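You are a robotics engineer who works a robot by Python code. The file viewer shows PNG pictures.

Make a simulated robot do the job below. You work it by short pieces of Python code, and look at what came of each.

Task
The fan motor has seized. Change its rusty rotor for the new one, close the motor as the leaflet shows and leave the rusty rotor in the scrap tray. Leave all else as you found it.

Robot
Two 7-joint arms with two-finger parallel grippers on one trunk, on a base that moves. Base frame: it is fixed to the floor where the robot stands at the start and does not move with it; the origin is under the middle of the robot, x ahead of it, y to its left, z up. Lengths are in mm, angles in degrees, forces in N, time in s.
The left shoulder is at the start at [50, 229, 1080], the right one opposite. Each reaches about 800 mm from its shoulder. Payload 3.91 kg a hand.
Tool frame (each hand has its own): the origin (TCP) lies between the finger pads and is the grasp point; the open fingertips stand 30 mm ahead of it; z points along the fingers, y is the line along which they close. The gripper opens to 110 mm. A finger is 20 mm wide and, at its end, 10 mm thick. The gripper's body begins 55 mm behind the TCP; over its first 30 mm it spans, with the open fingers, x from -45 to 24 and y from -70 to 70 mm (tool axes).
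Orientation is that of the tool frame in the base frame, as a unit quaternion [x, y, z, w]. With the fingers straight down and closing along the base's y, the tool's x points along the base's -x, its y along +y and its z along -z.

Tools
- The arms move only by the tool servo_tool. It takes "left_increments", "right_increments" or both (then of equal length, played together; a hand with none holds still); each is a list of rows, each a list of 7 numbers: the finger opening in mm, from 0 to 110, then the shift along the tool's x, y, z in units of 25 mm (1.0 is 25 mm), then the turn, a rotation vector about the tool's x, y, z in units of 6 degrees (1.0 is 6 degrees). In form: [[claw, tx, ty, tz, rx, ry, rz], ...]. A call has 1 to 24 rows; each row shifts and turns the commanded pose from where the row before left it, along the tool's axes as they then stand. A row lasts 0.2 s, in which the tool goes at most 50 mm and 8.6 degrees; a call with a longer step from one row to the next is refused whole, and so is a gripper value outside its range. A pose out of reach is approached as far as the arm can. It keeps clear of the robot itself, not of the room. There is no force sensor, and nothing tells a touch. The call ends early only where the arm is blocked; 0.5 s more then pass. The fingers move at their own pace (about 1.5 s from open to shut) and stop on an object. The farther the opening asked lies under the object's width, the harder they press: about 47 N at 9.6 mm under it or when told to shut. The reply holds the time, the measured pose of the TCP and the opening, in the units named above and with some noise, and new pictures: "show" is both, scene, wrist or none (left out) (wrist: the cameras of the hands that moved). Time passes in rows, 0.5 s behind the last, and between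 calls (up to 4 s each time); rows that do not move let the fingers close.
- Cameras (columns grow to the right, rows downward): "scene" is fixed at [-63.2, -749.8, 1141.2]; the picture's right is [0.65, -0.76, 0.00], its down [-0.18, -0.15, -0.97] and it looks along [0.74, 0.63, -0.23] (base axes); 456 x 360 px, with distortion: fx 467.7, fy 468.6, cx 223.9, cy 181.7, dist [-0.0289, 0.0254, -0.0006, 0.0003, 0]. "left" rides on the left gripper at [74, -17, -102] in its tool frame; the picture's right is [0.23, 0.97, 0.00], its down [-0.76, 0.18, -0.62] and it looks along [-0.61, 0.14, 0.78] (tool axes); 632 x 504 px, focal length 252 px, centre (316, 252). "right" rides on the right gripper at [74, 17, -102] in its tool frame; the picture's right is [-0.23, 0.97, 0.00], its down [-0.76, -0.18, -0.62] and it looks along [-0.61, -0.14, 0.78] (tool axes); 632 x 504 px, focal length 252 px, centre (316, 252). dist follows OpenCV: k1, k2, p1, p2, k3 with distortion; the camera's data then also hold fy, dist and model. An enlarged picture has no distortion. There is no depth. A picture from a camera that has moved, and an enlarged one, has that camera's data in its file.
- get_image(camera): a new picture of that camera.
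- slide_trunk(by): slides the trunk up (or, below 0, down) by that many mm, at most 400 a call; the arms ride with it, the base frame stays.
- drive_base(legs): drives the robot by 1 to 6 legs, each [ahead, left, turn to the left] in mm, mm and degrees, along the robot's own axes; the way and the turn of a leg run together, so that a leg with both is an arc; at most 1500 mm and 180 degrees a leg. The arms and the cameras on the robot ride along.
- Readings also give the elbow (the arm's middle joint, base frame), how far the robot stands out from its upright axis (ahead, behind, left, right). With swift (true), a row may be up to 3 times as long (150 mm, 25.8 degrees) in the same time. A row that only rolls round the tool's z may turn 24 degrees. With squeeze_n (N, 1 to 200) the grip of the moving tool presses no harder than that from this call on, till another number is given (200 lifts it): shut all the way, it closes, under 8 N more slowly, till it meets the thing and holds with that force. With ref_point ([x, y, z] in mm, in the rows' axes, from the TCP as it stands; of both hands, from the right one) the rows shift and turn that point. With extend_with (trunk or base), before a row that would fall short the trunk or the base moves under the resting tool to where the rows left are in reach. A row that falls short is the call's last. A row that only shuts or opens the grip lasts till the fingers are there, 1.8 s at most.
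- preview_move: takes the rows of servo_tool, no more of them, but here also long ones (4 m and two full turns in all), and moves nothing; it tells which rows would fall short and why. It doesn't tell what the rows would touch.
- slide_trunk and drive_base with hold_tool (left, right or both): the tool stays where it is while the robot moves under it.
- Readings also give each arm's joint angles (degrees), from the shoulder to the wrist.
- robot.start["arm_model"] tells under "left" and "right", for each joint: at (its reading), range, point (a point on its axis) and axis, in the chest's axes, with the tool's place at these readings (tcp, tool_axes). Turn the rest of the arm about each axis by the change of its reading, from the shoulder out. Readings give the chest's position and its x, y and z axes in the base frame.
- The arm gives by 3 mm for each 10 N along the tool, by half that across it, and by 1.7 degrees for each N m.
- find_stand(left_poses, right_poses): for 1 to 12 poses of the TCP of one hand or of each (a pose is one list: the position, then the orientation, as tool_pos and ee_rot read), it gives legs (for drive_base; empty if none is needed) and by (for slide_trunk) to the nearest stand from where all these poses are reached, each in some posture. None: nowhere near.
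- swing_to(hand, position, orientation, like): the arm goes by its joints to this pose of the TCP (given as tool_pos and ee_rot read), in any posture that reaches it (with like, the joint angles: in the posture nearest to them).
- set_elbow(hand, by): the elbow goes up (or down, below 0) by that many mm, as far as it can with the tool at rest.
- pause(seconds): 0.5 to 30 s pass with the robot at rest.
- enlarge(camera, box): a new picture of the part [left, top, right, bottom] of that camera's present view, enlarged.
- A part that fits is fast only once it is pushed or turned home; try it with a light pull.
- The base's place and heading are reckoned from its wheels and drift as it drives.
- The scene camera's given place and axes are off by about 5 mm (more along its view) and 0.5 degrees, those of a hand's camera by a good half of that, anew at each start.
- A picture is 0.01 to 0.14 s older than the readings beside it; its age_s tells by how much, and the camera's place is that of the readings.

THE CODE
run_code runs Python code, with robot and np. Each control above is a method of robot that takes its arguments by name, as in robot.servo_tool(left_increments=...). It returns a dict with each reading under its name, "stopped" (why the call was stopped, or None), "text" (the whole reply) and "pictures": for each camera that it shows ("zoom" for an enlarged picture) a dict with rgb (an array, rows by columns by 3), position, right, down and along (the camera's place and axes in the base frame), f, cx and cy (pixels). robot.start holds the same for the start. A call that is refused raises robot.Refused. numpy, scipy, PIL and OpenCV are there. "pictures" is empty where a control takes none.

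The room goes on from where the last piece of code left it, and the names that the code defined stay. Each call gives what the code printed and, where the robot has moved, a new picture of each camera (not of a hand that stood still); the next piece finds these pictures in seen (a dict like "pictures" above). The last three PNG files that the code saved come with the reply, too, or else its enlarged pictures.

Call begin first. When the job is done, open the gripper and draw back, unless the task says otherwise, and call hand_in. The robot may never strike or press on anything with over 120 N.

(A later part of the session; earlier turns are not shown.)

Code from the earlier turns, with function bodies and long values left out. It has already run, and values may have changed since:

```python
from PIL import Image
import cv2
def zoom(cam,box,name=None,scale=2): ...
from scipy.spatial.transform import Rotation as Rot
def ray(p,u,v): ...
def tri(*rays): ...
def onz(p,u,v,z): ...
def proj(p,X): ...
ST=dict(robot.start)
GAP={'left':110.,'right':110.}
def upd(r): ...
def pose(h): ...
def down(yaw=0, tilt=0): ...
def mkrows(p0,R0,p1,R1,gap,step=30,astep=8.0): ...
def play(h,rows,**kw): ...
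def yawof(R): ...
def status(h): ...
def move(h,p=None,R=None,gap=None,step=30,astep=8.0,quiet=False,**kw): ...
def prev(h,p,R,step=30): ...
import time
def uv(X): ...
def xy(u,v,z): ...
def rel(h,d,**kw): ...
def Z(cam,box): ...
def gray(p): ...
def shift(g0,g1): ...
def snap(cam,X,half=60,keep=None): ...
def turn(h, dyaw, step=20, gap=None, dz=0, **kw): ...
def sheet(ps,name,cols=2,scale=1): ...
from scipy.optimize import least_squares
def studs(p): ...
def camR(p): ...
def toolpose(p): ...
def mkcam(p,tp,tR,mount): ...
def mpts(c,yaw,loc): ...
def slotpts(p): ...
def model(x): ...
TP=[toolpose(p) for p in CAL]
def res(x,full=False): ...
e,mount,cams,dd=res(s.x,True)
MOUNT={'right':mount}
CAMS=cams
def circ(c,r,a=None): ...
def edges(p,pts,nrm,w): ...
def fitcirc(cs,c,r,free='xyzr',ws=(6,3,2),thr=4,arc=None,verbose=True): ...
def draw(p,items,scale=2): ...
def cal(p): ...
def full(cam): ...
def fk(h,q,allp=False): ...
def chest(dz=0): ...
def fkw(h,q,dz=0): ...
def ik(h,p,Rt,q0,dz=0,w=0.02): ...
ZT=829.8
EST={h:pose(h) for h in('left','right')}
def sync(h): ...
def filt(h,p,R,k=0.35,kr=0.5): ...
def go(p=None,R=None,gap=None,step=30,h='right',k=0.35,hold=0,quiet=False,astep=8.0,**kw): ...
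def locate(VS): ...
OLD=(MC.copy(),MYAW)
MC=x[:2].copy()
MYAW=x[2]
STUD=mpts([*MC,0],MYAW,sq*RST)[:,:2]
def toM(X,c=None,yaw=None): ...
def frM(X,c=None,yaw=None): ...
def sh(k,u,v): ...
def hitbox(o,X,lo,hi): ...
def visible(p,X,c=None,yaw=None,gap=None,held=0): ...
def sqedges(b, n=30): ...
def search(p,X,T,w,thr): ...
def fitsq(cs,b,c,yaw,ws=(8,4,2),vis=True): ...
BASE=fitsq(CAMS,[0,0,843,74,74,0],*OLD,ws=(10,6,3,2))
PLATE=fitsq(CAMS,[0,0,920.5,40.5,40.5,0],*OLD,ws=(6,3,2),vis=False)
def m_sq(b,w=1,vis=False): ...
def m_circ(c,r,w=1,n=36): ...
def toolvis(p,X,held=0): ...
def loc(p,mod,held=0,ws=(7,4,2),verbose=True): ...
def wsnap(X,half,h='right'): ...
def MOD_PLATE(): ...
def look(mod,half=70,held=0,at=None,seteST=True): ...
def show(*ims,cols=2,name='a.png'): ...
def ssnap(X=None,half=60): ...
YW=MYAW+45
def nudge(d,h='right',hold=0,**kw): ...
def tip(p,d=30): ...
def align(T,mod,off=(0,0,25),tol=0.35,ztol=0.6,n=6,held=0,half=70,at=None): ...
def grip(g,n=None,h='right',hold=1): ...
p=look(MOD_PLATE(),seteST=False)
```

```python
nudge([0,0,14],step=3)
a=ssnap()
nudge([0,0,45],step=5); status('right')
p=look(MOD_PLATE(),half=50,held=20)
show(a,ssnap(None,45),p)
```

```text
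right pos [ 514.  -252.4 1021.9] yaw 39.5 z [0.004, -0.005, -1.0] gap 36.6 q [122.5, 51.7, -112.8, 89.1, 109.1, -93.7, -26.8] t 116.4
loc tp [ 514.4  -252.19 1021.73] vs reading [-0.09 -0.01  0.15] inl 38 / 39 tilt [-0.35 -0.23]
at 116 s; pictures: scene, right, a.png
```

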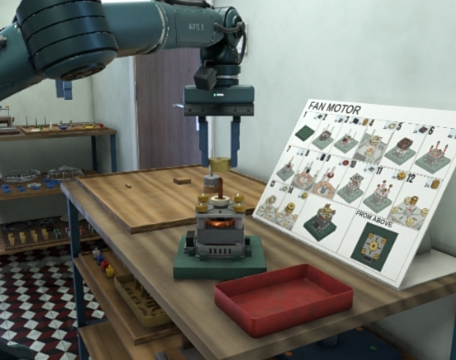

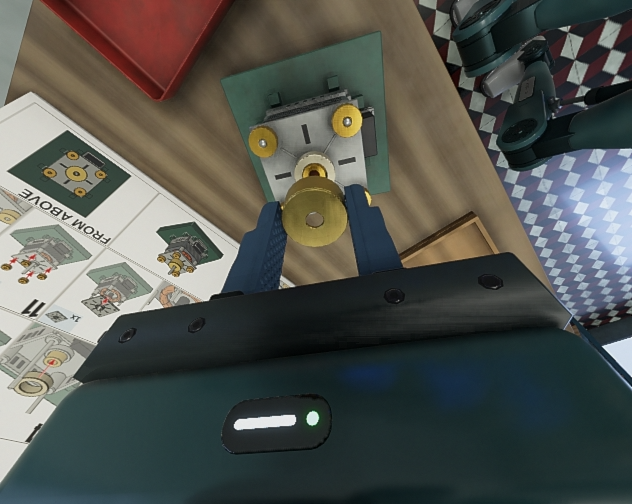

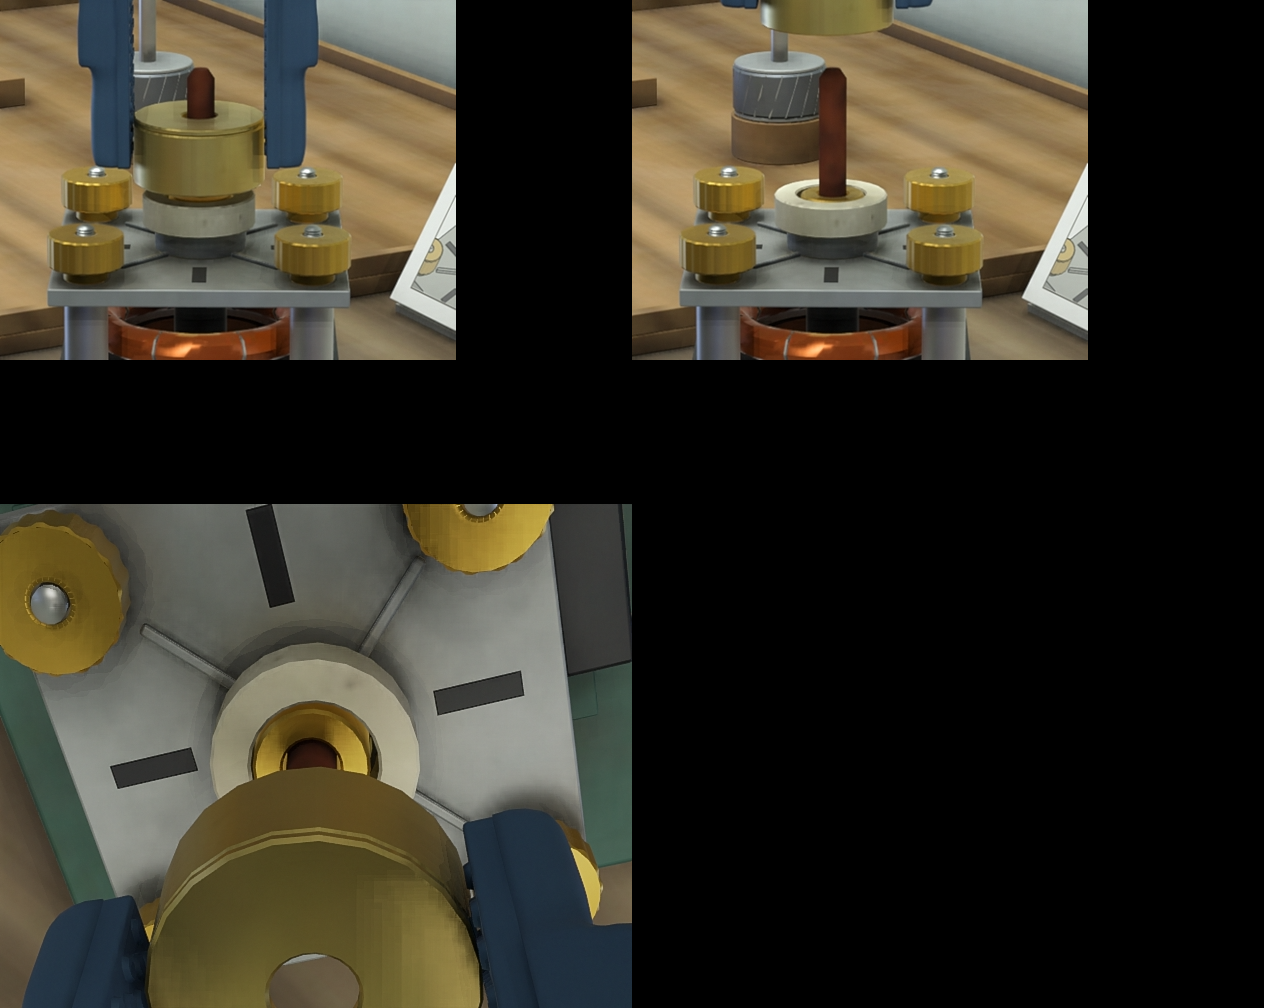

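```python
SPOT=dict(cap=(595,322),felt=(530,320),bush=(615,260),washer=(570,260),sleeve=(525,260),n0=(660,205),n1=(615,205),n2=(570,205),n3=(525,205))
def readpose():
    p=full('right'); return toolpose(p)
def settle(T,R,tol=0.8,n=3,kw={}):
    for i in range(n):
        tp,tR=readpose(); e=np.array(T)-tp
        EST['right']=(tp,EST['right'][1])
        if np.linalg.norm(e[:2])<2 and abs(e[2])<tol: break
        nudge(e*0.8)
    print('settled',tp,'err',e)
ZSAFE=1035
def setdown(name,zb,opening,yaw=None,zf=None,X=None,zs=None):
    """zb: tool z of the part's underside"""
    yaw=YW if yaw is None else yaw; zf=ZT if zf is None else zf
    X=xy(*SPOT[name],0) if X is None else X
    p0=EST['right'][0]; zs=max(p0[2],zs or 0)
    go([X[0],X[1],zs],down(yaw),step=25,quiet=True)
    go([X[0],X[1],zf+zb+12],down(yaw),step=20,quiet=True,hold=1)
    settle([X[0],X[1],zf+zb+12],down(yaw),tol=5)
    nudge([0,0,zf+zb+3-EST['right'][0][2]],step=4)
    zz=(readpose()[0][2]+EST['right'][0][2])/2
    nudge([0,0,zf+zb-0.4-zz],step=1.5,hold=1)
    print('down at',readpose()[0],'want z',zf+zb)
    a=ssnap([X[0],X[1],zf+12],30)
    return a
def release(opening,up=50):
    grip(opening,hold=2)
    nudge([0,0,12],step=4); nudge([0,0,up-12],step=15)
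prev('right',xy(*SPOT['cap'],865),down(YW))
a=setdown('cap',35.4,50)
b=wsnap(tip(cal(full('right'))),35)
show(a,b)
```

```text
every row is in reach
settled [671.14  88.76 877.38] err [-0.26 -1.37 -0.18]
down at [669.33  87.4  863.57] want z 865.1999999999999
at 124 s; pictures: scene, right, a.png
```

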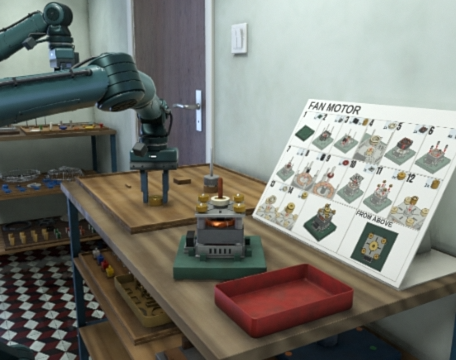

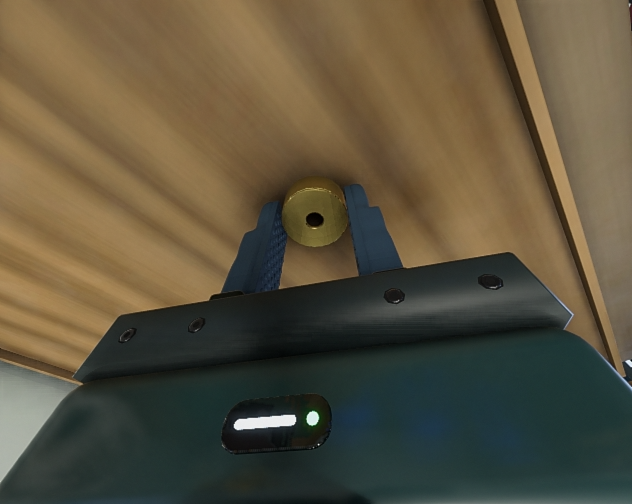

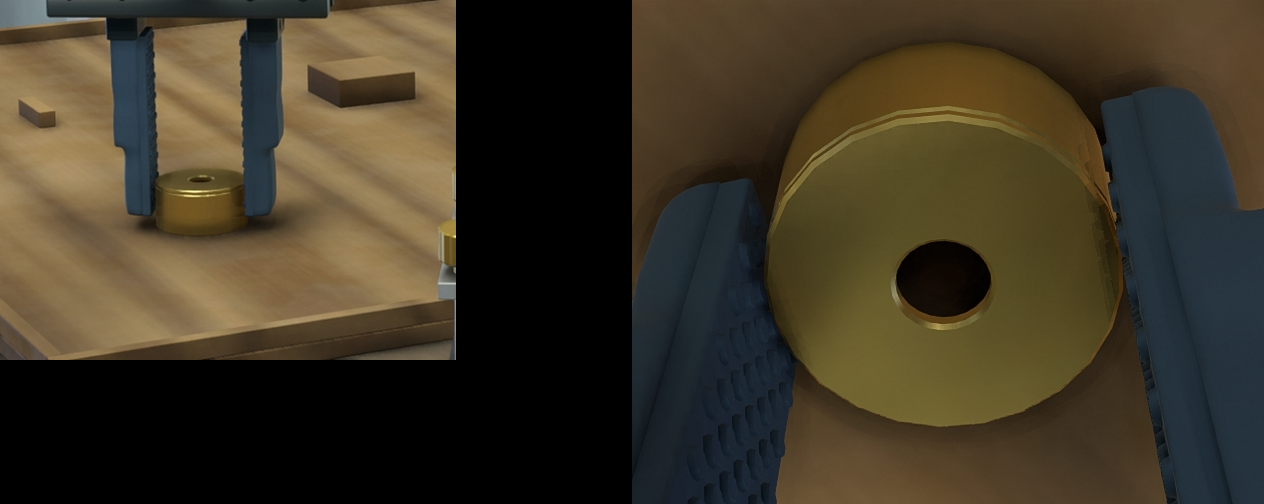

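```python
X=xy(*SPOT['cap'],ZT+12)
a1=ssnap(X,30); print(readpose()[0])
grip(50,hold=2)
a2=ssnap(X,30); b2=wsnap(tip(b),35)
g1,g2=gray(a1),gray(a2); c=proj(a1,X)
print(cv2.phaseCorrelate(g1[165:240,170:232].copy(),g2[165:240,170:232].copy()), a1['f']/((X-a1['position'])@a1['along']))
nudge([0,0,12],step=4); nudge([0,0,40],step=15)
c1=wsnap(X,35)
r1=fitcirc([b2],[*tip(b2)[:2],ZT+18],18.2,free='xyz',ws=(12,6,3,2),arc=(90,270))
r2=fitcirc([c1],r1[:3],18.2,free='xyz',ws=(8,4,2),arc=(90,270))
r3=fitcirc([b2,c1],r1[:3],18.2,free='xyzr',ws=(8,4,2),arc=(90,270))
PLACED={'cap':r3}
show(a2,draw(c1,[r2],1))
```

```text
[669.33  87.4  863.57]
gap 49.6 pos [669.   87.1 863.7]
((0.22791608553802334, 0.8822542554662576), 0.825684902270635) 2.4536519705429316
circle [668.39  87.03 848.34  18.2 ] n 60 inl 0.95
circle [668.23  87.3  848.9   18.2 ] n 60 inl 1.00
circle [669.14  87.59 847.14  18.21] n 119 inl 0.87
at 127 s; pictures: scene, right, a.png
```

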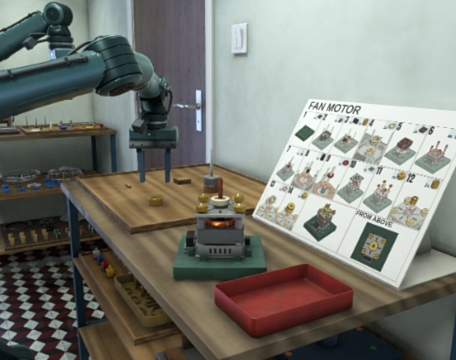

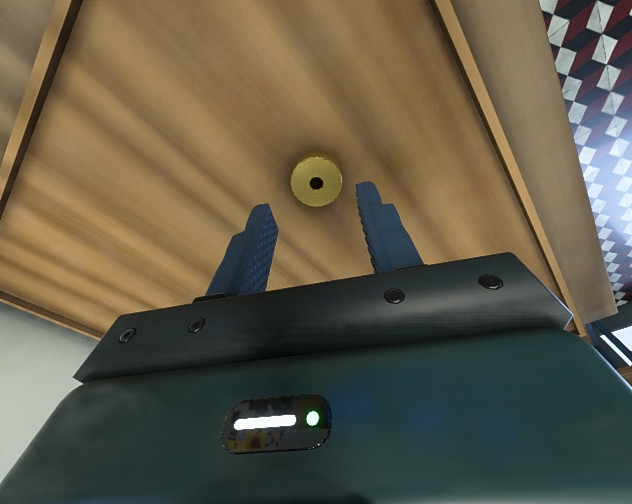

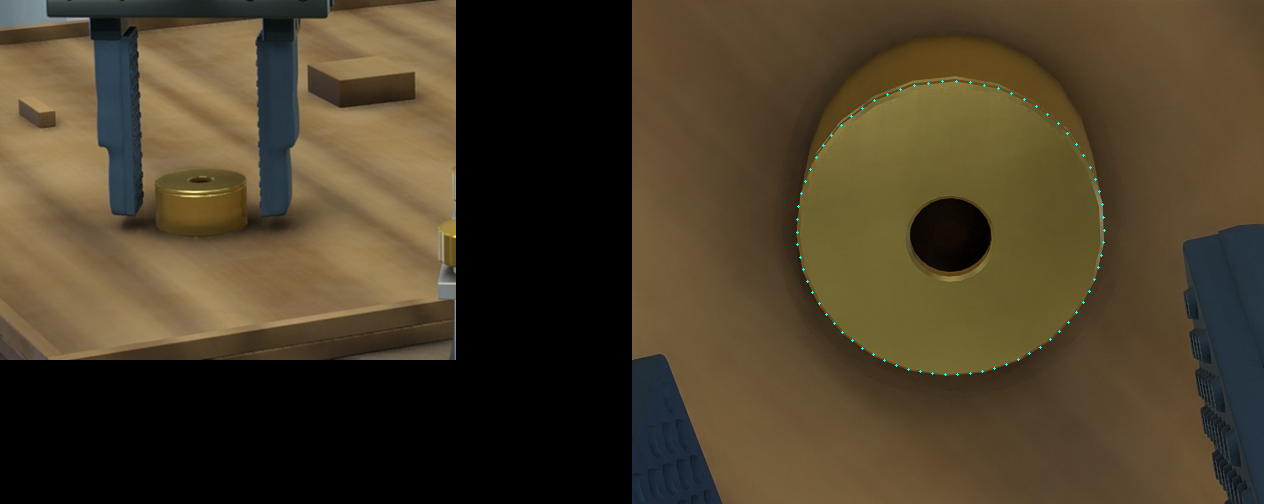

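```python
ZT=829.3
SL=fitsq(CAMS[:8],[27,0,920.5,7,1.9,0],*OLD,ws=(4,2),vis=False)
def m_slots(w=1):
    P=[];T=[]
    hl,hw=SL[3],SL[4]
    for k in range(4):
        Rk=Rot.from_euler('z',90*k,degrees=True)
        for s_ in (1,-1):
            for t in np.linspace(-0.8,0.8,7): P.append(Rk.apply([SL[0]+t*hl,s_*hw,SL[2]])); T.append(Rk.apply([1,0,0]))
            for t in (-0.4,0,0.4): P.append(Rk.apply([SL[0]+s_*hl,t*hw,SL[2]])); T.append(Rk.apply([0,1,0]))
    P=np.array(P);T=np.array(T);X=frM(P); return (X,frM(P+T)-X,w,False)
def farside(m,c):
    # keep the silhouette edges only (outward normal facing away from the camera)
    X,T,w,v=m; n=np.stack([T[:,1],-T[:,0],0*T[:,0]],1); n*=np.sign(((X-[*c[:2],0])*n).sum(1))[:,None]
    p,R_=EST['right']; o=p+R_.apply(MOUNT['right'][0]); k=((o-X)*n).sum(1)<2
    return (X[k],T[k],w,v)
NUTS_ON=[True]*4
def MOD_PLATE():
    return [farside(m_sq(PLATE),MC),m_slots(),farside(m_sq(BASE,0.4,True),MC)]+[farside(m_circ([*q,933.5],10.0),q) for q,on in zip(STUD,NUTS_ON) if on]
def over(X,z,yaw=None,gap=None,zs=ZSAFE):
    yaw=YW if yaw is None else yaw
    p0=EST['right'][0]
    if p0[2]<zs-1: go([p0[0],p0[1],zs],None,step=30,quiet=True)
    go([X[0],X[1],max(zs,z)],down(yaw),gap=gap,step=30,quiet=True)
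    go([X[0],X[1],z],down(yaw),step=20,hold=1,quiet=True)
over(MC,1012,gap=46)
pa=look(MOD_PLATE(),half=60)
go([*MC,1012],down(YW-60),hold=1); pb=look(MOD_PLATE(),half=60)
go([*MC,1012],down(YW+50),hold=1); pc=look(MOD_PLATE(),half=60)
go([*MC,1012],down(YW),hold=1)
felt=fitcirc([pa,pb,pc],[*MC,936],15.3,ws=(6,4,2),arc=(80,280))
fi=fitcirc([pa,pb,pc],felt[:3],9.5,free='r',ws=(4,2),arc=(-90,90))
bu=fitcirc([pa,pb,pc],[*MC,935],8.4,ws=(4,2),arc=(-100,100))
sp=ssnap(None,30)
show(draw(pa,[felt,fi,bu]+[m[0] for m in MOD_PLATE()],1),cv2.resize(sp['rgb'][80:300,90:366],None,fx=2.28,fy=2.28,interpolation=cv2.INTER_CUBIC))
```

```text
[ 27.03   0.02 920.89   6.97   1.99  -0.17] 716 0.8337988826815642
loc tp [ 516.35 -250.47 1011.4 ] vs reading [-0.   -0.24 -0.15] inl 178 / 197 tilt [-0.05  0.06]
go [ 516.04 -253.18 1012.  ] err [0.66 2.08 1.1 ] rot [-0.21  0.15 -0.43] gap 45.5 q7 32.9
loc tp [ 515.61 -251.98 1012.99] vs reading [-0.52 -0.07 -0.25] inl 188 / 197 tilt [-0.19  0.16]
go [ 516.04 -253.18 1012.  ] err [-0.74 -0.02 -1.  ] rot [ 0.16 -0.16  0.48] gap 45.5 q7 -77.0
loc tp [ 515.8  -253.19 1011.23] vs reading [ 0.35 -0.6  -0.04] inl 170 / 177 tilt [ 0.12 -0.16]
go [ 516.04 -253.18 1012.  ] err [-0.74 -0.32 -0.1 ] rot [ 0.04 -0.11 -0.3 ] gap 45.5 q7 -27.0
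circle [ 515.71 -252.8   936.13   15.91] n 156 inl 0.98
circle [ 515.71 -252.8   936.13   10.08] n 180 inl 0.81
circle [ 516.05 -253.2   936.59    8.48] n 175 inl 0.97
at 139 s; pictures: scene, right, a.png
```

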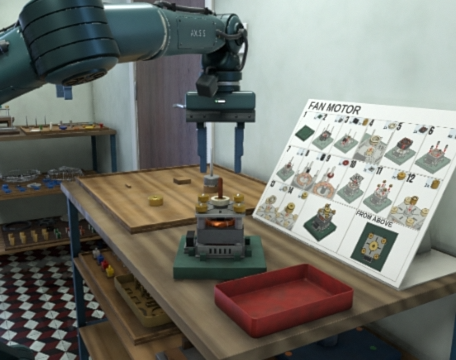

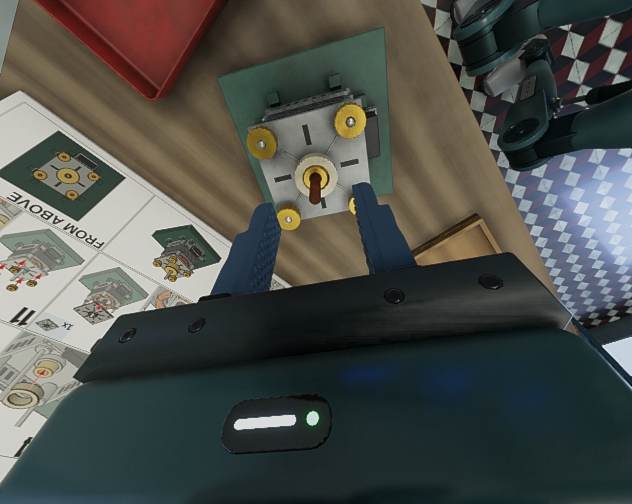

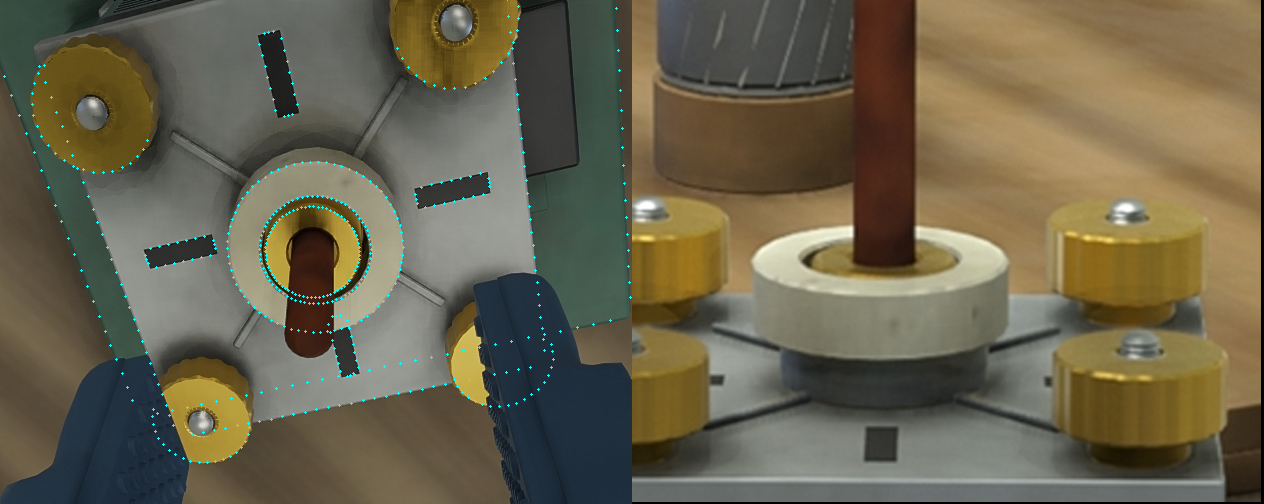

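```python
def rise(z1,mod,xy0=None,seg=12,held=0,step=4,off=(0,0,28)):
    xy0=MC if xy0 is None else xy0
    while True:
        p=loc(wsnap([*MC,925],70),mod(),held,verbose=False); q=p['tp']+p['tR'].apply(off)
        EST['right']=(p['tp'],EST['right'][1])
        e=xy0-q[:2]; dz=z1-p['tp'][2]
        print(' z %.1f'%p['tp'][2],'xy err',e,'inl',p['inl'],'gap',ST['right_finger_gap'])
        if abs(dz)<1.2: return p
        nudge([*(e*0.6),np.clip(dz,-seg,seg)],step=step)
go([*MC,975],down(YW),step=12)
p=look(MOD_PLATE())
go([*felt[:2],959.6],down(YW),step=8,k=0)
p=align([*felt[:2],932.6],MOD_PLATE(),off=(0,0,27),tol=0.5)
grip(0,10,hold=3)
p0=look(MOD_PLATE())
nudge([0,0,5],step=2)
a=ssnap()
p=rise(1015,MOD_PLATE,held=16)
show(a,ssnap([*MC,955]))
```

```text
go [ 516.04 -253.18  975.  ] err [-0.14 -1.02 -0.3 ] rot [ 0.04 -0.11 -0.15] gap 45.5 q7 -26.4
loc tp [ 515.7  -253.56  974.73] vs reading [-0.38  0.72 -0.4 ] inl 160 / 177 tilt [-0.   -0.13]
go [ 515.71 -252.8   959.6 ] err [-1.01 -0.4   0.8 ] rot [ 0.04 -0.11 -0.15] gap 45.5 q7 -26.0
 align err [ 0.18 -0.07 -0.33] inl 141 tilt [-0.01 -0.15]
gap 31.2 pos [ 514.8 -253.2  960.5]
loc tp [ 515.27 -252.62  960.16] vs reading [ 0.2   0.84 -0.53] inl 130 / 147 tilt [-0.08 -0.27]
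 z 964.9 xy err [ 0.08 -1.03] inl 104 gap 31.2
 z 978.0 xy err [ 0.49 -0.98] inl 124 gap 31.2
 z 989.3 xy err [-0.67 -0.68] inl 136 gap 31.2
 z 1000.9 xy err [0.18 0.  ] inl 138 gap 31.2
 z 1013.4 xy err [-0.43 -0.12] inl 175 gap 31.2
 z 1015.2 xy err [0.4  0.83] inl 172 gap 31.2
at 149 s; pictures: scene, right, a.png
```

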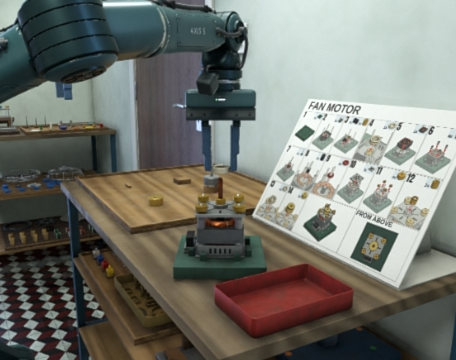

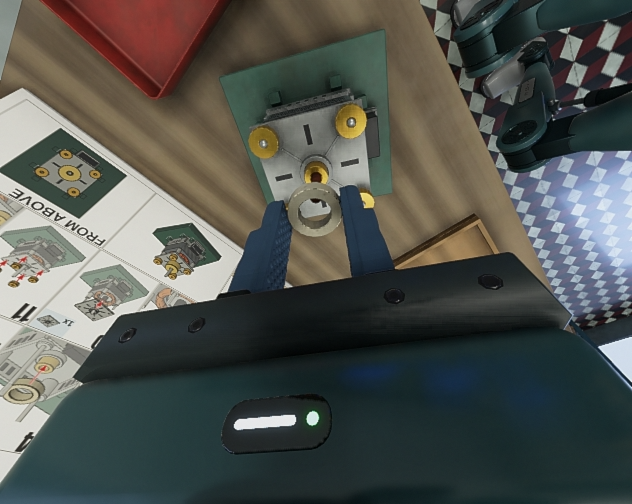

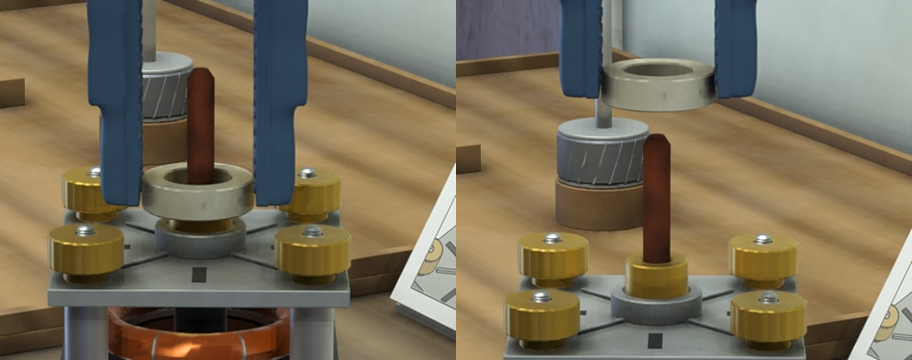

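```python
def putaway(name,zb,opening,r,hgt,yaw=None):
    a=setdown(name,zb,opening,yaw,zs=ZSAFE-10)
    X=xy(*SPOT[name],ZT+hgt); t=tip(cal(full('right')))
    grip(opening,hold=2)
    a2=ssnap(xy(*SPOT[name],ZT+12),30)
    nudge([0,0,hgt+4],step=5); nudge([0,0,15],step=15)
    c=wsnap(X,30)
    rr=fitcirc([c],[*t[:2],ZT+hgt],r,free='xy',ws=(14,8,4,2),arc=(80,280))
    PLACED[name]=rr
    return a,a2,draw(c,[rr],1)
def crop(a,b=(114,90,342,270),s=2): 
    return cv2.resize((a['rgb'] if isinstance(a,dict) else a)[b[1]:b[3],b[0]:b[2]],None,fx=s,fy=s,interpolation=cv2.INTER_CUBIC)
def row(*ims,name='a.png',H=360):
    ims=[i['rgb'] if isinstance(i,dict) else i for i in ims]
    Image.fromarray(np.hstack([cv2.resize(i,(int(i.shape[1]*H/i.shape[0]),H),interpolation=cv2.INTER_AREA if i.shape[0]>H else cv2.INTER_CUBIC) for i in ims])).save(name)
a,a2,c=putaway('felt',31.9,44,15.9,8)
row(crop(a),crop(a2),c)
over(MC,1010,gap=30)
p=look(MOD_PLATE())
```

```text
settled [609.17 109.05 872.21] err [ 0.3  -0.24  0.99]
down at [609.44 108.52 861.46] want z 861.1999999999999
gap 44.3 pos [608.3 108.3 861.2]
circle [609.69 108.37 837.3   15.9 ] n 60 inl 1.00
loc tp [ 517.01 -252.5  1010.03] vs reading [-0.51  0.51  0.25] inl 190 / 203 tilt [-0.07 -0.08]
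at 165 s; pictures: scene, right, a.png
```

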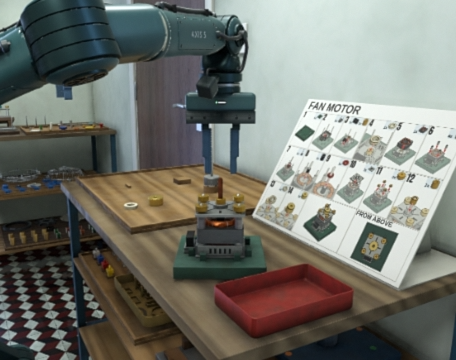

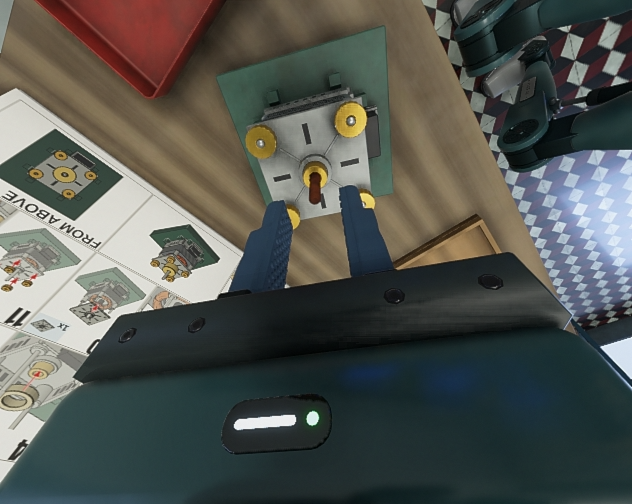

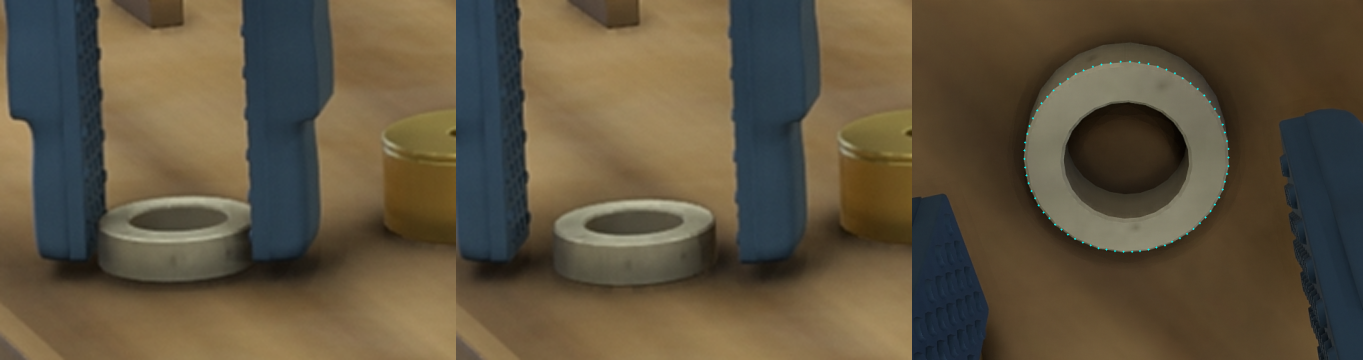

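```python
ZT=828.9
go([*MC,975],down(YW),step=12)
p=look(MOD_PLATE())
go([*MC,960],down(YW),step=8,k=0)
p=align([*MC,932.7],MOD_PLATE(),off=(0,0,27),tol=0.45,ztol=0.5)
grip(0,15,hold=3)
p0=look(MOD_PLATE()); ZG=p0['tp'][2]
nudge([0,0,5],step=2)
a=ssnap()
p=rise(985,MOD_PLATE,held=9,seg=7,step=3)
row(a,ssnap([*MC,945],30),wsnap(tip(p),25))
```

```text
go [ 516.04 -253.18  975.  ] err [-0.44 -1.02  0.4 ] rot [-0.11 -0.04 -0.05] gap 30.8 q7 -26.3
loc tp [ 515.8  -253.52  975.44] vs reading [-0.09  0.25  0.31] inl 162 / 179 tilt [-0.01 -0.08]
go [ 516.04 -253.18  960.  ] err [ 1.16 -0.52  1.4 ] rot [ 0.    0.   -0.05] gap 30.8 q7 -25.9
 align err [-0.3  -0.41 -0.45] inl 135 tilt [-0.03 -0.04]
 align err [ 0.33  0.29 -0.1 ] inl 140 tilt [ 0.02 -0.03]
gap 17.3 pos [ 515.3 -253.7  960.2]
loc tp [ 515.75 -253.53  959.45] vs reading [ 0.11  0.39 -0.36] inl 145 / 167 tilt [0.26 0.09]
 z 963.7 xy err [0.7  0.38] inl 141 gap 17.3
 z 971.0 xy err [ 0.03 -0.19] inl 142 gap 17.3
 z 978.0 xy err [-0.33  0.33] inl 146 gap 17.3
 z 986.1 xy err [ 0.35 -0.1 ] inl 163 gap 17.3
at 173 s; pictures: scene, right, a.png
```

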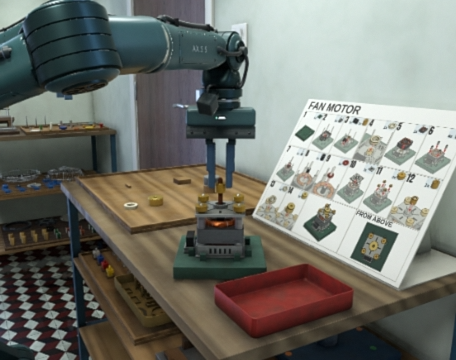

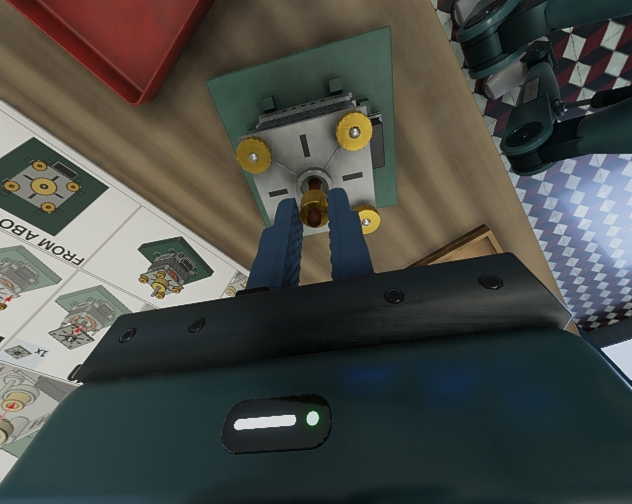

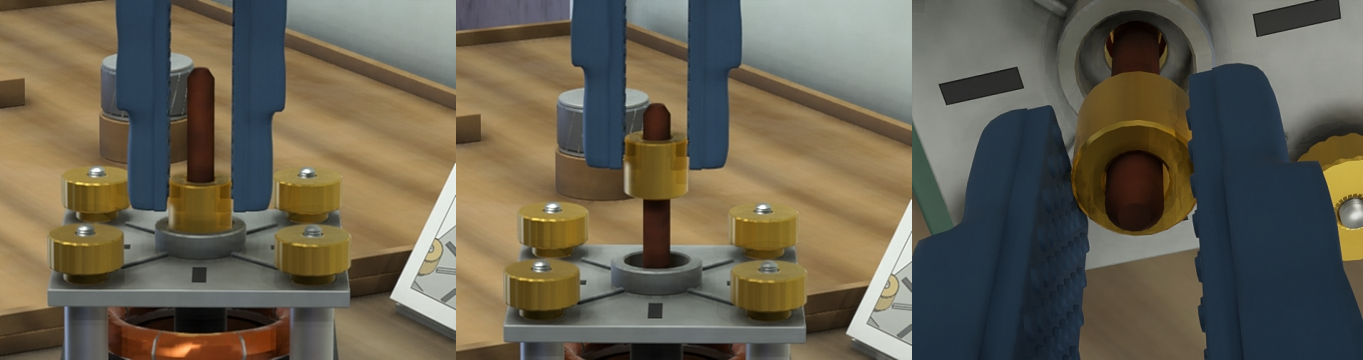

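```python
p=rise(1022,MOD_PLATE,held=9,seg=10,step=4)
s1=ssnap([*MC,965],30)
a,a2,c=putaway('bush',ZG-920.6,30,8.6,16)
row(crop(s1),crop(a),crop(a2),c,H=300)
```

```text
z 986.1 xy err [ 0.35 -0.1 ] inl 161 gap 17.3
 z 995.3 xy err [0.59 0.2 ] inl 163 gap 17.3
 z 1005.2 xy err [-0.6   0.04] inl 166 gap 17.3
 z 1015.5 xy err [-0.53  0.02] inl 187 gap 17.3
 z 1021.1 xy err [-0.72 -0.04] inl 187 gap 17.3
settled [666.99  22.28 881.5 ] err [ 0.34  0.05 -1.75]
down at [666.52  22.15 867.36] want z 867.7524199083939
gap 30.1 pos [666.3  20.1 865.5]
circle [667.62  22.77 844.9    8.6 ] n 54 inl 0.94
at 186 s; pictures: scene, right, a.png
```

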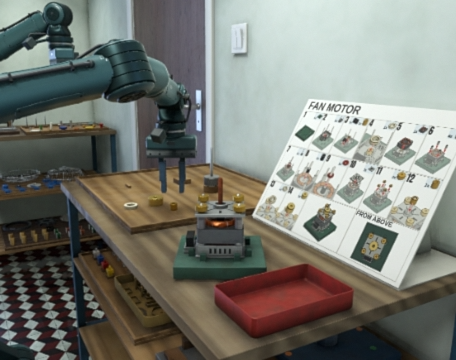

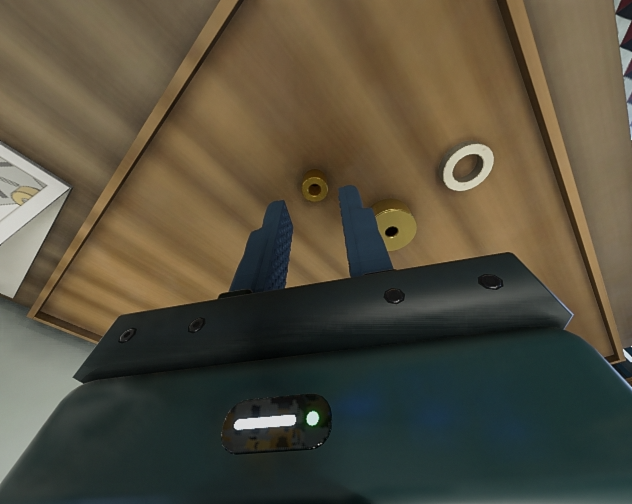

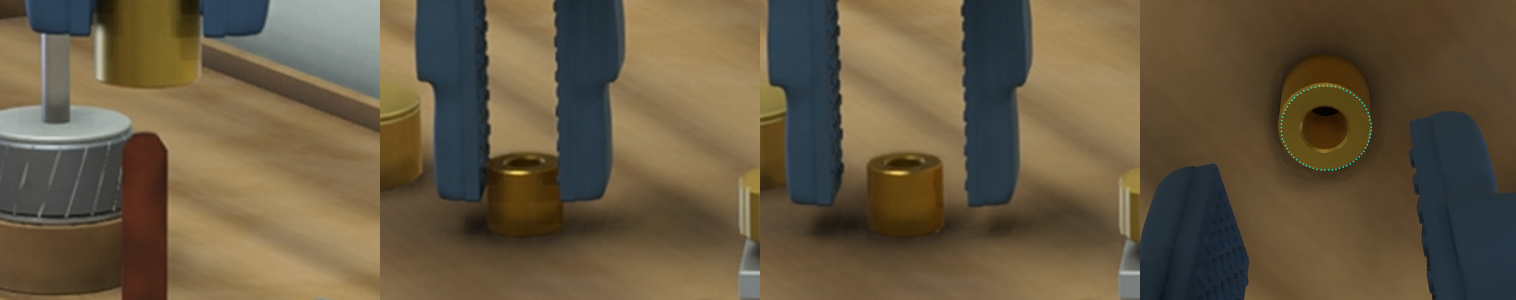

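```python
def spin(dyaw,dz=0,step=20,h='right',**kw):
    p0,R0=EST[h]
    r=turn(h,dyaw,step=step,dz=dz,**kw)
    EST[h]=(p0+[0,0,dz],Rot.from_euler('z',dyaw,degrees=True)*R0); return r
def q7(): return ST['right_joint angles'][6]
def nutview(k,half=22): return ssnap([*STUD[k],932],half)
def ncrop(k,a=None,z=932,hw=20,s=None):
    a=nutview(k) if a is None else a
    c=proj(a,[*STUD[k],z])+SOFF; pp=a['f']/((np.array([*STUD[k],z])-a['position'])@a['along'])
    w=int(hw*pp); x0=int(max(0,c[0]-w)); y0=int(max(0,c[1]-w))
    return a['rgb'][y0:y0+2*w,x0:x0+2*w]
k=2
over(STUD[k],1010,gap=32)
a=ssnap([*MC,935],60)
print(proj(a,[*MC,972]),[proj(a,[*q,936]) for q in STUD])
p=look(MOD_PLATE())
go([*STUD[k],972],down(YW),step=12,k=0)
p=align([*STUD[k],945],MOD_PLATE(),off=(0,0,27),tol=0.8,ztol=2)
nudge([0,0,955.5-EST['right'][0][2]],step=6)
p=align([*STUD[k],928.5],MOD_PLATE(),off=(0,0,27),tol=0.4,ztol=0.6)
row(a,ssnap(),p)
```

```text
[226.13  52.53] [array([333.68, 150.11]), array([121.15, 149.39]), array([110.04, 206.75]), array([339.49, 207.58])]
loc tp [ 472.07 -248.64 1007.9 ] vs reading [-0.36  0.45 -0.32] inl 141 / 148 tilt [0.14 0.07]
go [ 472.27 -249.29  972.  ] err [ 0.23 -0.51  2.  ] rot [0.11 0.04 0.06] gap 32.1 q7 -23.4
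 align err [-0.23 -0.14 -2.  ] inl 95 tilt [0.11 0.05]
 align err [-0.05 -0.05  0.77] inl 86 tilt [0.13 0.03]
 align err [-0.96  1.02  0.42] inl 65 tilt [0.24 0.09]
 align err [ 0.24  0.13 -0.49] inl 72 tilt [ 0.15 -0.02]
at 194 s; pictures: scene, right, a.png
```

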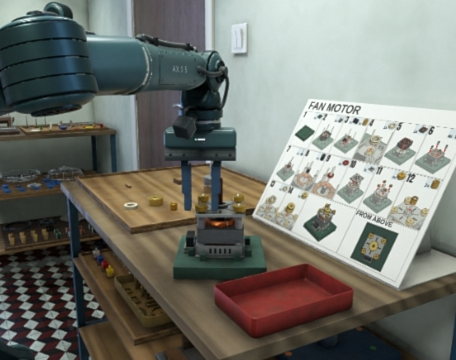

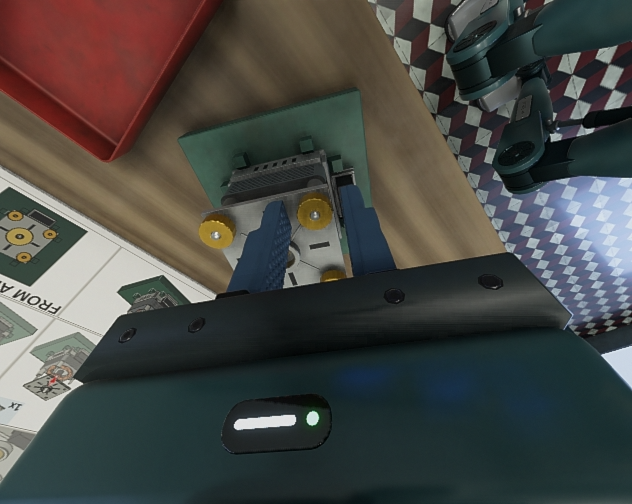

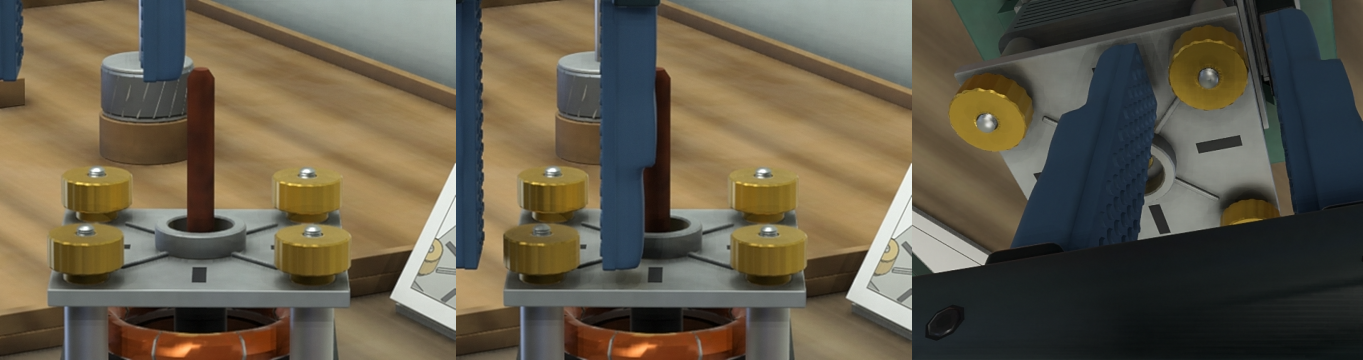

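```python
obs=np.array([(307,172),(97,171),(86,229),(313,230)])-0.3
def f(d):
    q=dict(a); q['position']=a['position']+d; return (proj(q,np.c_[STUD,np.full(4,935.3)])-obs).ravel()
SD=least_squares(f,np.zeros(3)).x; print(SD,f(SD))
def ssnap(X=None,half=60):
    X=np.array([*MC,935] if X is None else X,float)
    p=snap('scene',X-SD,half); p['position']=p['position']+SD; return p
SOFF=np.zeros(2)
n0=ncrop(2)
grip(0,40,hold=3)
n1=ncrop(2); w1=wsnap([*STUD[2],933],22)
spin(90,dz=0.3,step=10); status('right')
n2=ncrop(2); w2=wsnap([*STUD[2],933],22)
p=look(MOD_PLATE(),seteST=False)
row(n0,n1,n2,w1,w2,H=260)
```

```text
[ -1.03 -10.47   7.75] [ 1.12 -0.34  1.01 -0.07 -0.8   0.26 -1.17  0.11]
gap 19.7 pos [ 472.6 -248.5  955.3]
right pos [ 472.7 -248.6  955.4] yaw 130.2 z [0.003, -0.003, -1.0] gap 19.7 q [114.6, 61.9, -109.4, 102.6, 101.3, -89.9, -112.6] t 198.0
loc tp [ 472.13 -249.35  955.71] vs reading [ 0.11 -0.3   0.04] inl 207 / 219 tilt [-0.12 -0.23]
at 198 s; pictures: scene, right, a.png
```

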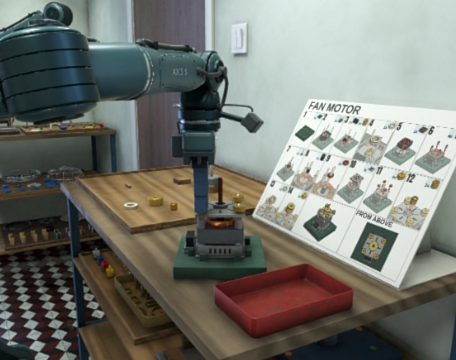

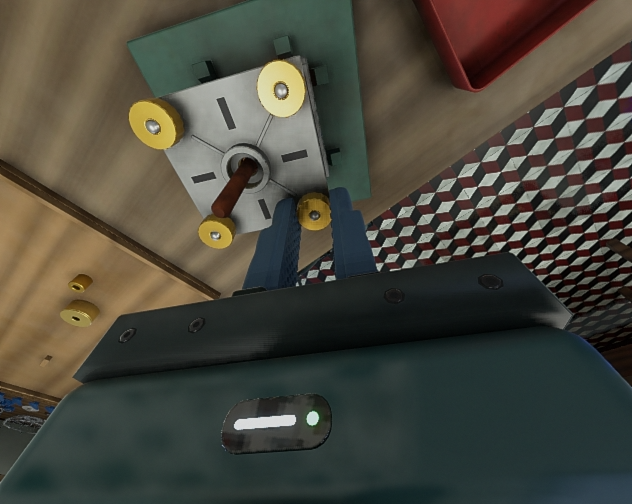

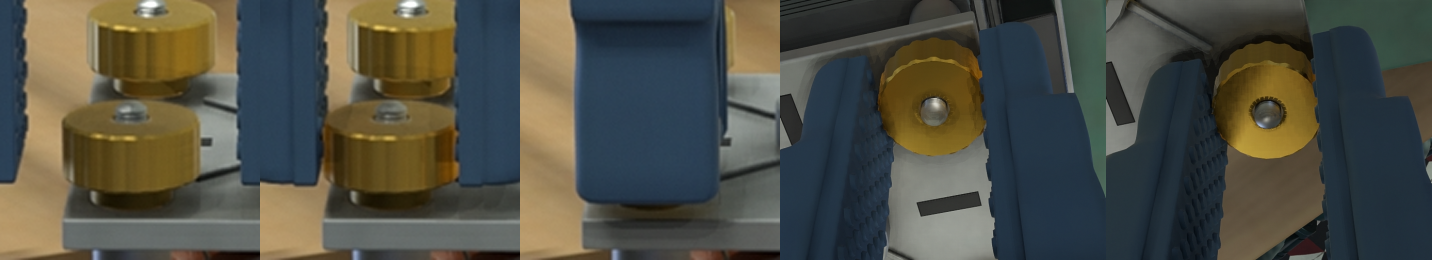

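```python
grip(30,hold=1)
spin(-270); status('right')
p=align([*STUD[2],928.8],MOD_PLATE(),off=(0,0,27),tol=0.4,ztol=0.6)
n3=ncrop(2)
grip(0,30,hold=3)
spin(180,dz=0.5,step=15); status('right')
n4=ncrop(2); w4=wsnap([*STUD[2],933],22)
p=look(MOD_PLATE(),seteST=False)
grip(30,hold=1); n5=ncrop(2)
row(n0,n3,n4,n5,w4,H=280)
```

```text
gap 29.8 pos [ 472.6 -248.6  955.3]
right pos [ 471.5 -250.4  954.5] yaw -140.3 z [-0.006, -0.002, -1.0] gap 29.8 q [125.1, 59.1, -123.5, 102.2, 106.3, -84.6, 156.3] t 201.9
 align err [0.9  1.09 1.03] inl 220 tilt [-0.15  0.34]
 align err [-0.57 -0.21 -0.33] inl 214 tilt [-0.17  0.36]
 align err [ 0.7  -0.28 -0.15] inl 225 tilt [-0.13  0.38]
 align err [-0.43 -0.07 -0.27] inl 220 tilt [-0.12  0.33]
 align err [-0.57 -0.15 -0.23] inl 214 tilt [-0.11  0.32]
 align err [ 0.11 -0.9  -0.07] inl 222 tilt [-0.12  0.38]
gap 19.8 pos [ 472.4 -248.5  956.3]
right pos [ 471.  -249.1  957. ] yaw 40.1 z [-0.001, -0.003, -1.0] gap 19.8 q [116.8, 61.5, -111.8, 102.4, 102.5, -89.5, -22.9] t 208.6
loc tp [ 471.72 -249.5   956.45] vs reading [-0.02 -0.18 -0.05] inl 89 / 98 tilt [-0.14 -0.02]
gap 29.6 pos [ 472.3 -249.1  954.1]
at 209 s; pictures: scene, right, a.png
```

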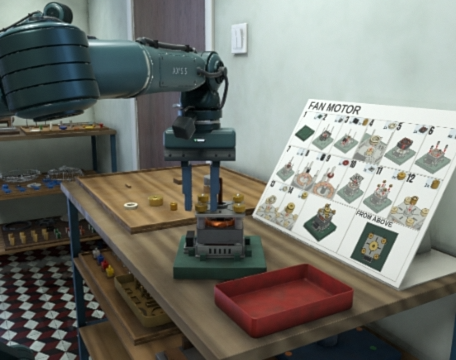

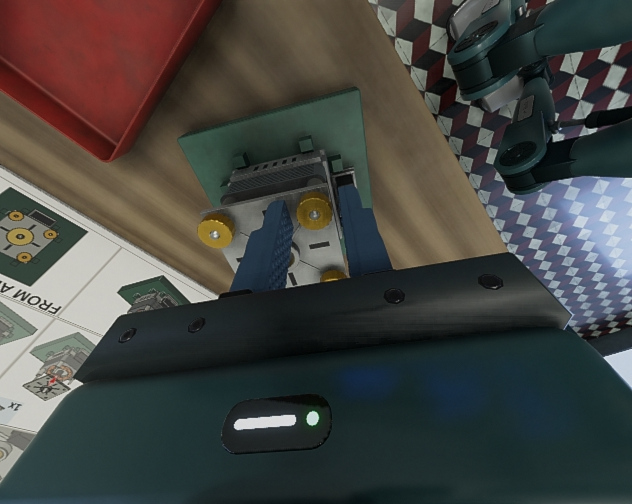

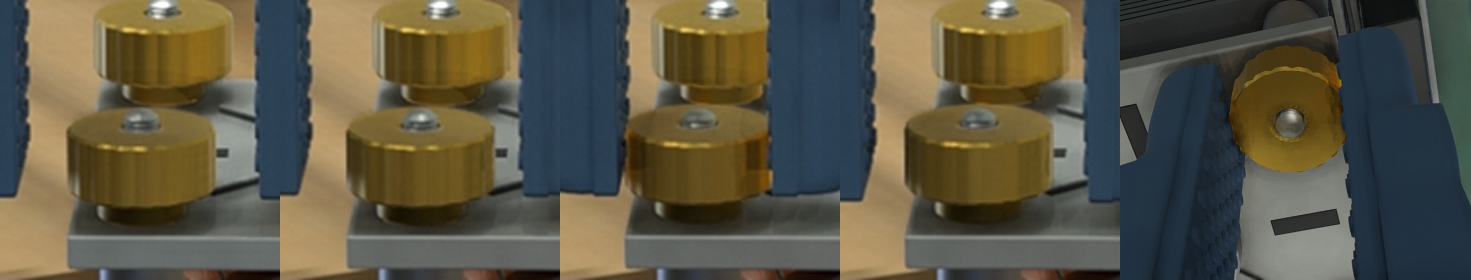

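```python
def vprof(n):
    g=cv2.cvtColor(n,cv2.COLOR_RGB2GRAY).astype(np.float32); w=g.shape[1]//2
    return g[:,w-20:w-12].mean(1)+g[:,w+12:w+20].mean(1)
print(n0.shape)
def vshift(a,b,lo=55,hi=108):
    A,B=vprof(a),vprof(b); i=np.arange(lo,hi); best=[]
    for s_ in np.arange(-20,8,0.1):
        best.append((np.corrcoef(np.gradient(A)[i],np.interp(i+s_,np.arange(len(B)),np.gradient(B)))[0,1],s_))
    return max(best)
print([vshift(n0,n) for n in (n3,n4,n5)])
grip(0,12,hold=3)
z0=look(MOD_PLATE(),seteST=False)['tp'][2]
nudge([0,0,3],step=1); n6=ncrop(2)
z1=look(MOD_PLATE(),seteST=False)['tp'][2]
print(vshift(n0,n6))
nudge([0,0,-3],step=1); n7=ncrop(2)
row(n0,n5,n6,n7,H=340)
```

```text
(144, 144, 3)
[(np.float64(0.957038789537229), np.float64(-0.29999999999972005)), (np.float64(0.9723281711315497), np.float64(-1.499999999999737)), (np.float64(0.9708506508179484), np.float64(-1.499999999999737))]
gap 20.3 pos [ 472.8 -248.6  956.1]
loc tp [ 472.59 -248.73  956.11] vs reading [ 0.12 -0.15 -0.3 ] inl 86 / 98 tilt [-0.19  0.05]
loc tp [ 472.49 -248.97  956.33] vs reading [-0.07  0.01  0.4 ] inl 88 / 97 tilt [-0.09  0.04]
(np.float64(0.9788074155373987), np.float64(-1.0999999999997314))
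at 213 s; pictures: scene, right, a.png
```

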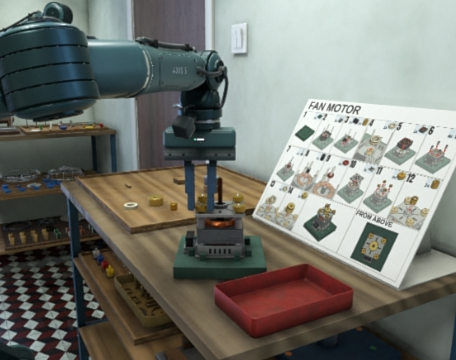

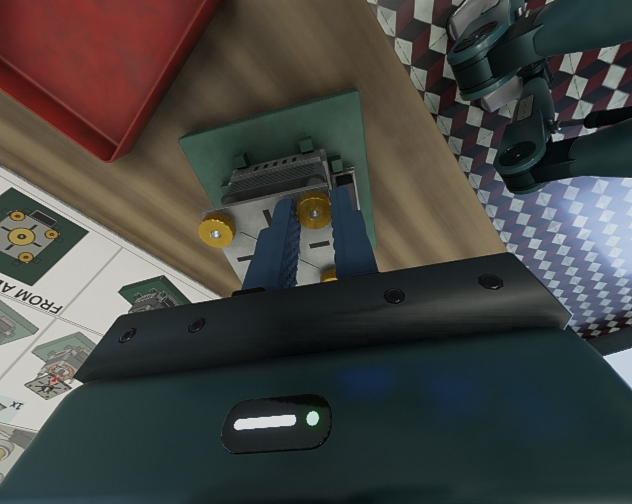

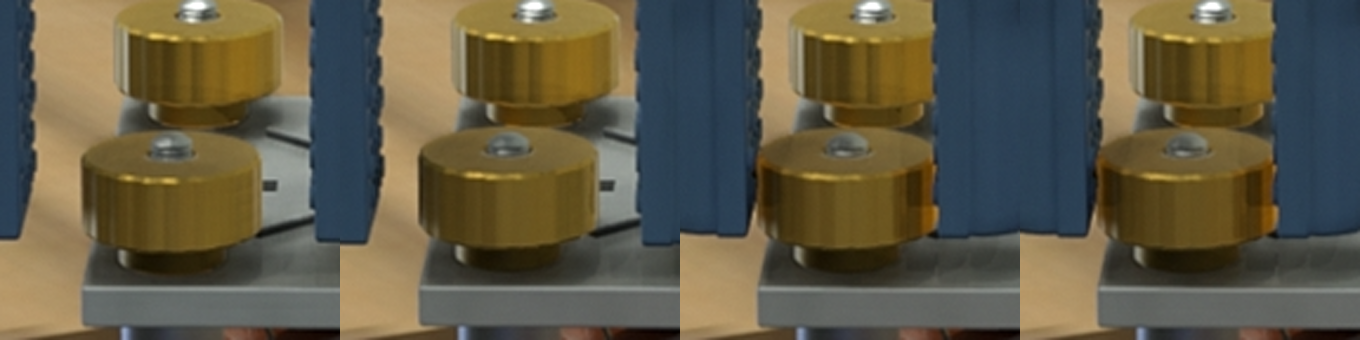

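```python
PITCH=0.8
NZ={0:0.,1:0.,2:0.45,3:0.}   # nut rise
TURNS={0:0,1:0,2:0.75,3:0}
def qalign(T,mod,off=(0,0,27),tol=0.5,ztol=0.7,n=4,held=0):
    for i in range(n):
        p=loc(wsnap([*MC,925],70),mod(),held,verbose=False)
        e=np.array(T)-(p['tp']+p['tR'].apply(off))
        EST['right']=(p['tp'],EST['right'][1])
        if p['inl']<40: print('few inliers',p['inl'])
        if (np.linalg.norm(e[:2])<tol and abs(e[2])<ztol) or i==n-1: break
        nudge(e*0.7)
    return p,e
def handz(mod=None): 
    return loc(wsnap([*MC,925],70),(mod or MOD_PLATE)(),verbose=False)['tp'][2]
def qgrip(g,n=None,hold=0):
    GAP['right']=g; kw={} if n is None else dict(squeeze_n=n)
    upd(robot.servo_tool(right_increments=[[g,0,0,0,0,0,0]]*(1+hold),**kw)); return ST['right_finger_gap']
def unscrew_stroke(k):
    qgrip(28)
    spin(-(160-q7()),step=23)
    p,e=qalign([*STUD[k],928.5+NZ[k]],MOD_PLATE)
    pic=ncrop(k,z=932+NZ[k]*0)
    g=qgrip(0,25,hold=2)
    ang=q7()+160
    dz=PITCH*ang/360
    spin(ang,dz=dz,step=20); NZ[k]+=dz; TURNS[k]+=ang/360
    z0=handz(); nudge([0,0,2.5],step=2.5); z1=handz()
    free=z1-z0>1.6
    print('nut',k,'turns %.2f'%TURNS[k],'align',e,'gap',g,ST['right_finger_gap'],'z0 %.2f pull %.2f'%(z0,z1-z0),'FREE' if free else '')
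    if not free: nudge([0,0,-2.5])
    return free,pic
NUTS_ON[2]=False
t0=time.time(); pics=[n0]
for i in range(3):
    free,pic=unscrew_stroke(2); pics.append(pic)
    if free: break
print(time.time()-t0, ST['t'])
print([vshift(n0,n) for n in pics])
row(*pics,wsnap([*STUD[2],935],22),H=280)
```

```text
nut 2 turns 1.64 align [0.12 0.08 0.29] gap 19.7 19.7 z0 956.81 pull 0.04 
nut 2 turns 2.52 align [-0.29 -0.27 -0.32] gap 19.9 19.8 z0 957.88 pull -0.03 
nut 2 turns 3.41 align [0.43 0.03 0.29] gap 19.7 19.7 z0 957.89 pull 0.02 
106.2214879989624 241.6
[(np.float64(0.9999999999999994), np.float64(2.8421709430404007e-13)), (np.float64(0.9570211870765623), np.float64(-0.99999999999973)), (np.float64(0.9269019951228523), np.float64(-3.599999999999767)), (np.float64(0.8892004436169433), np.float64(-6.399999999999807))]
at 242 s; pictures: scene, right, a.png
```

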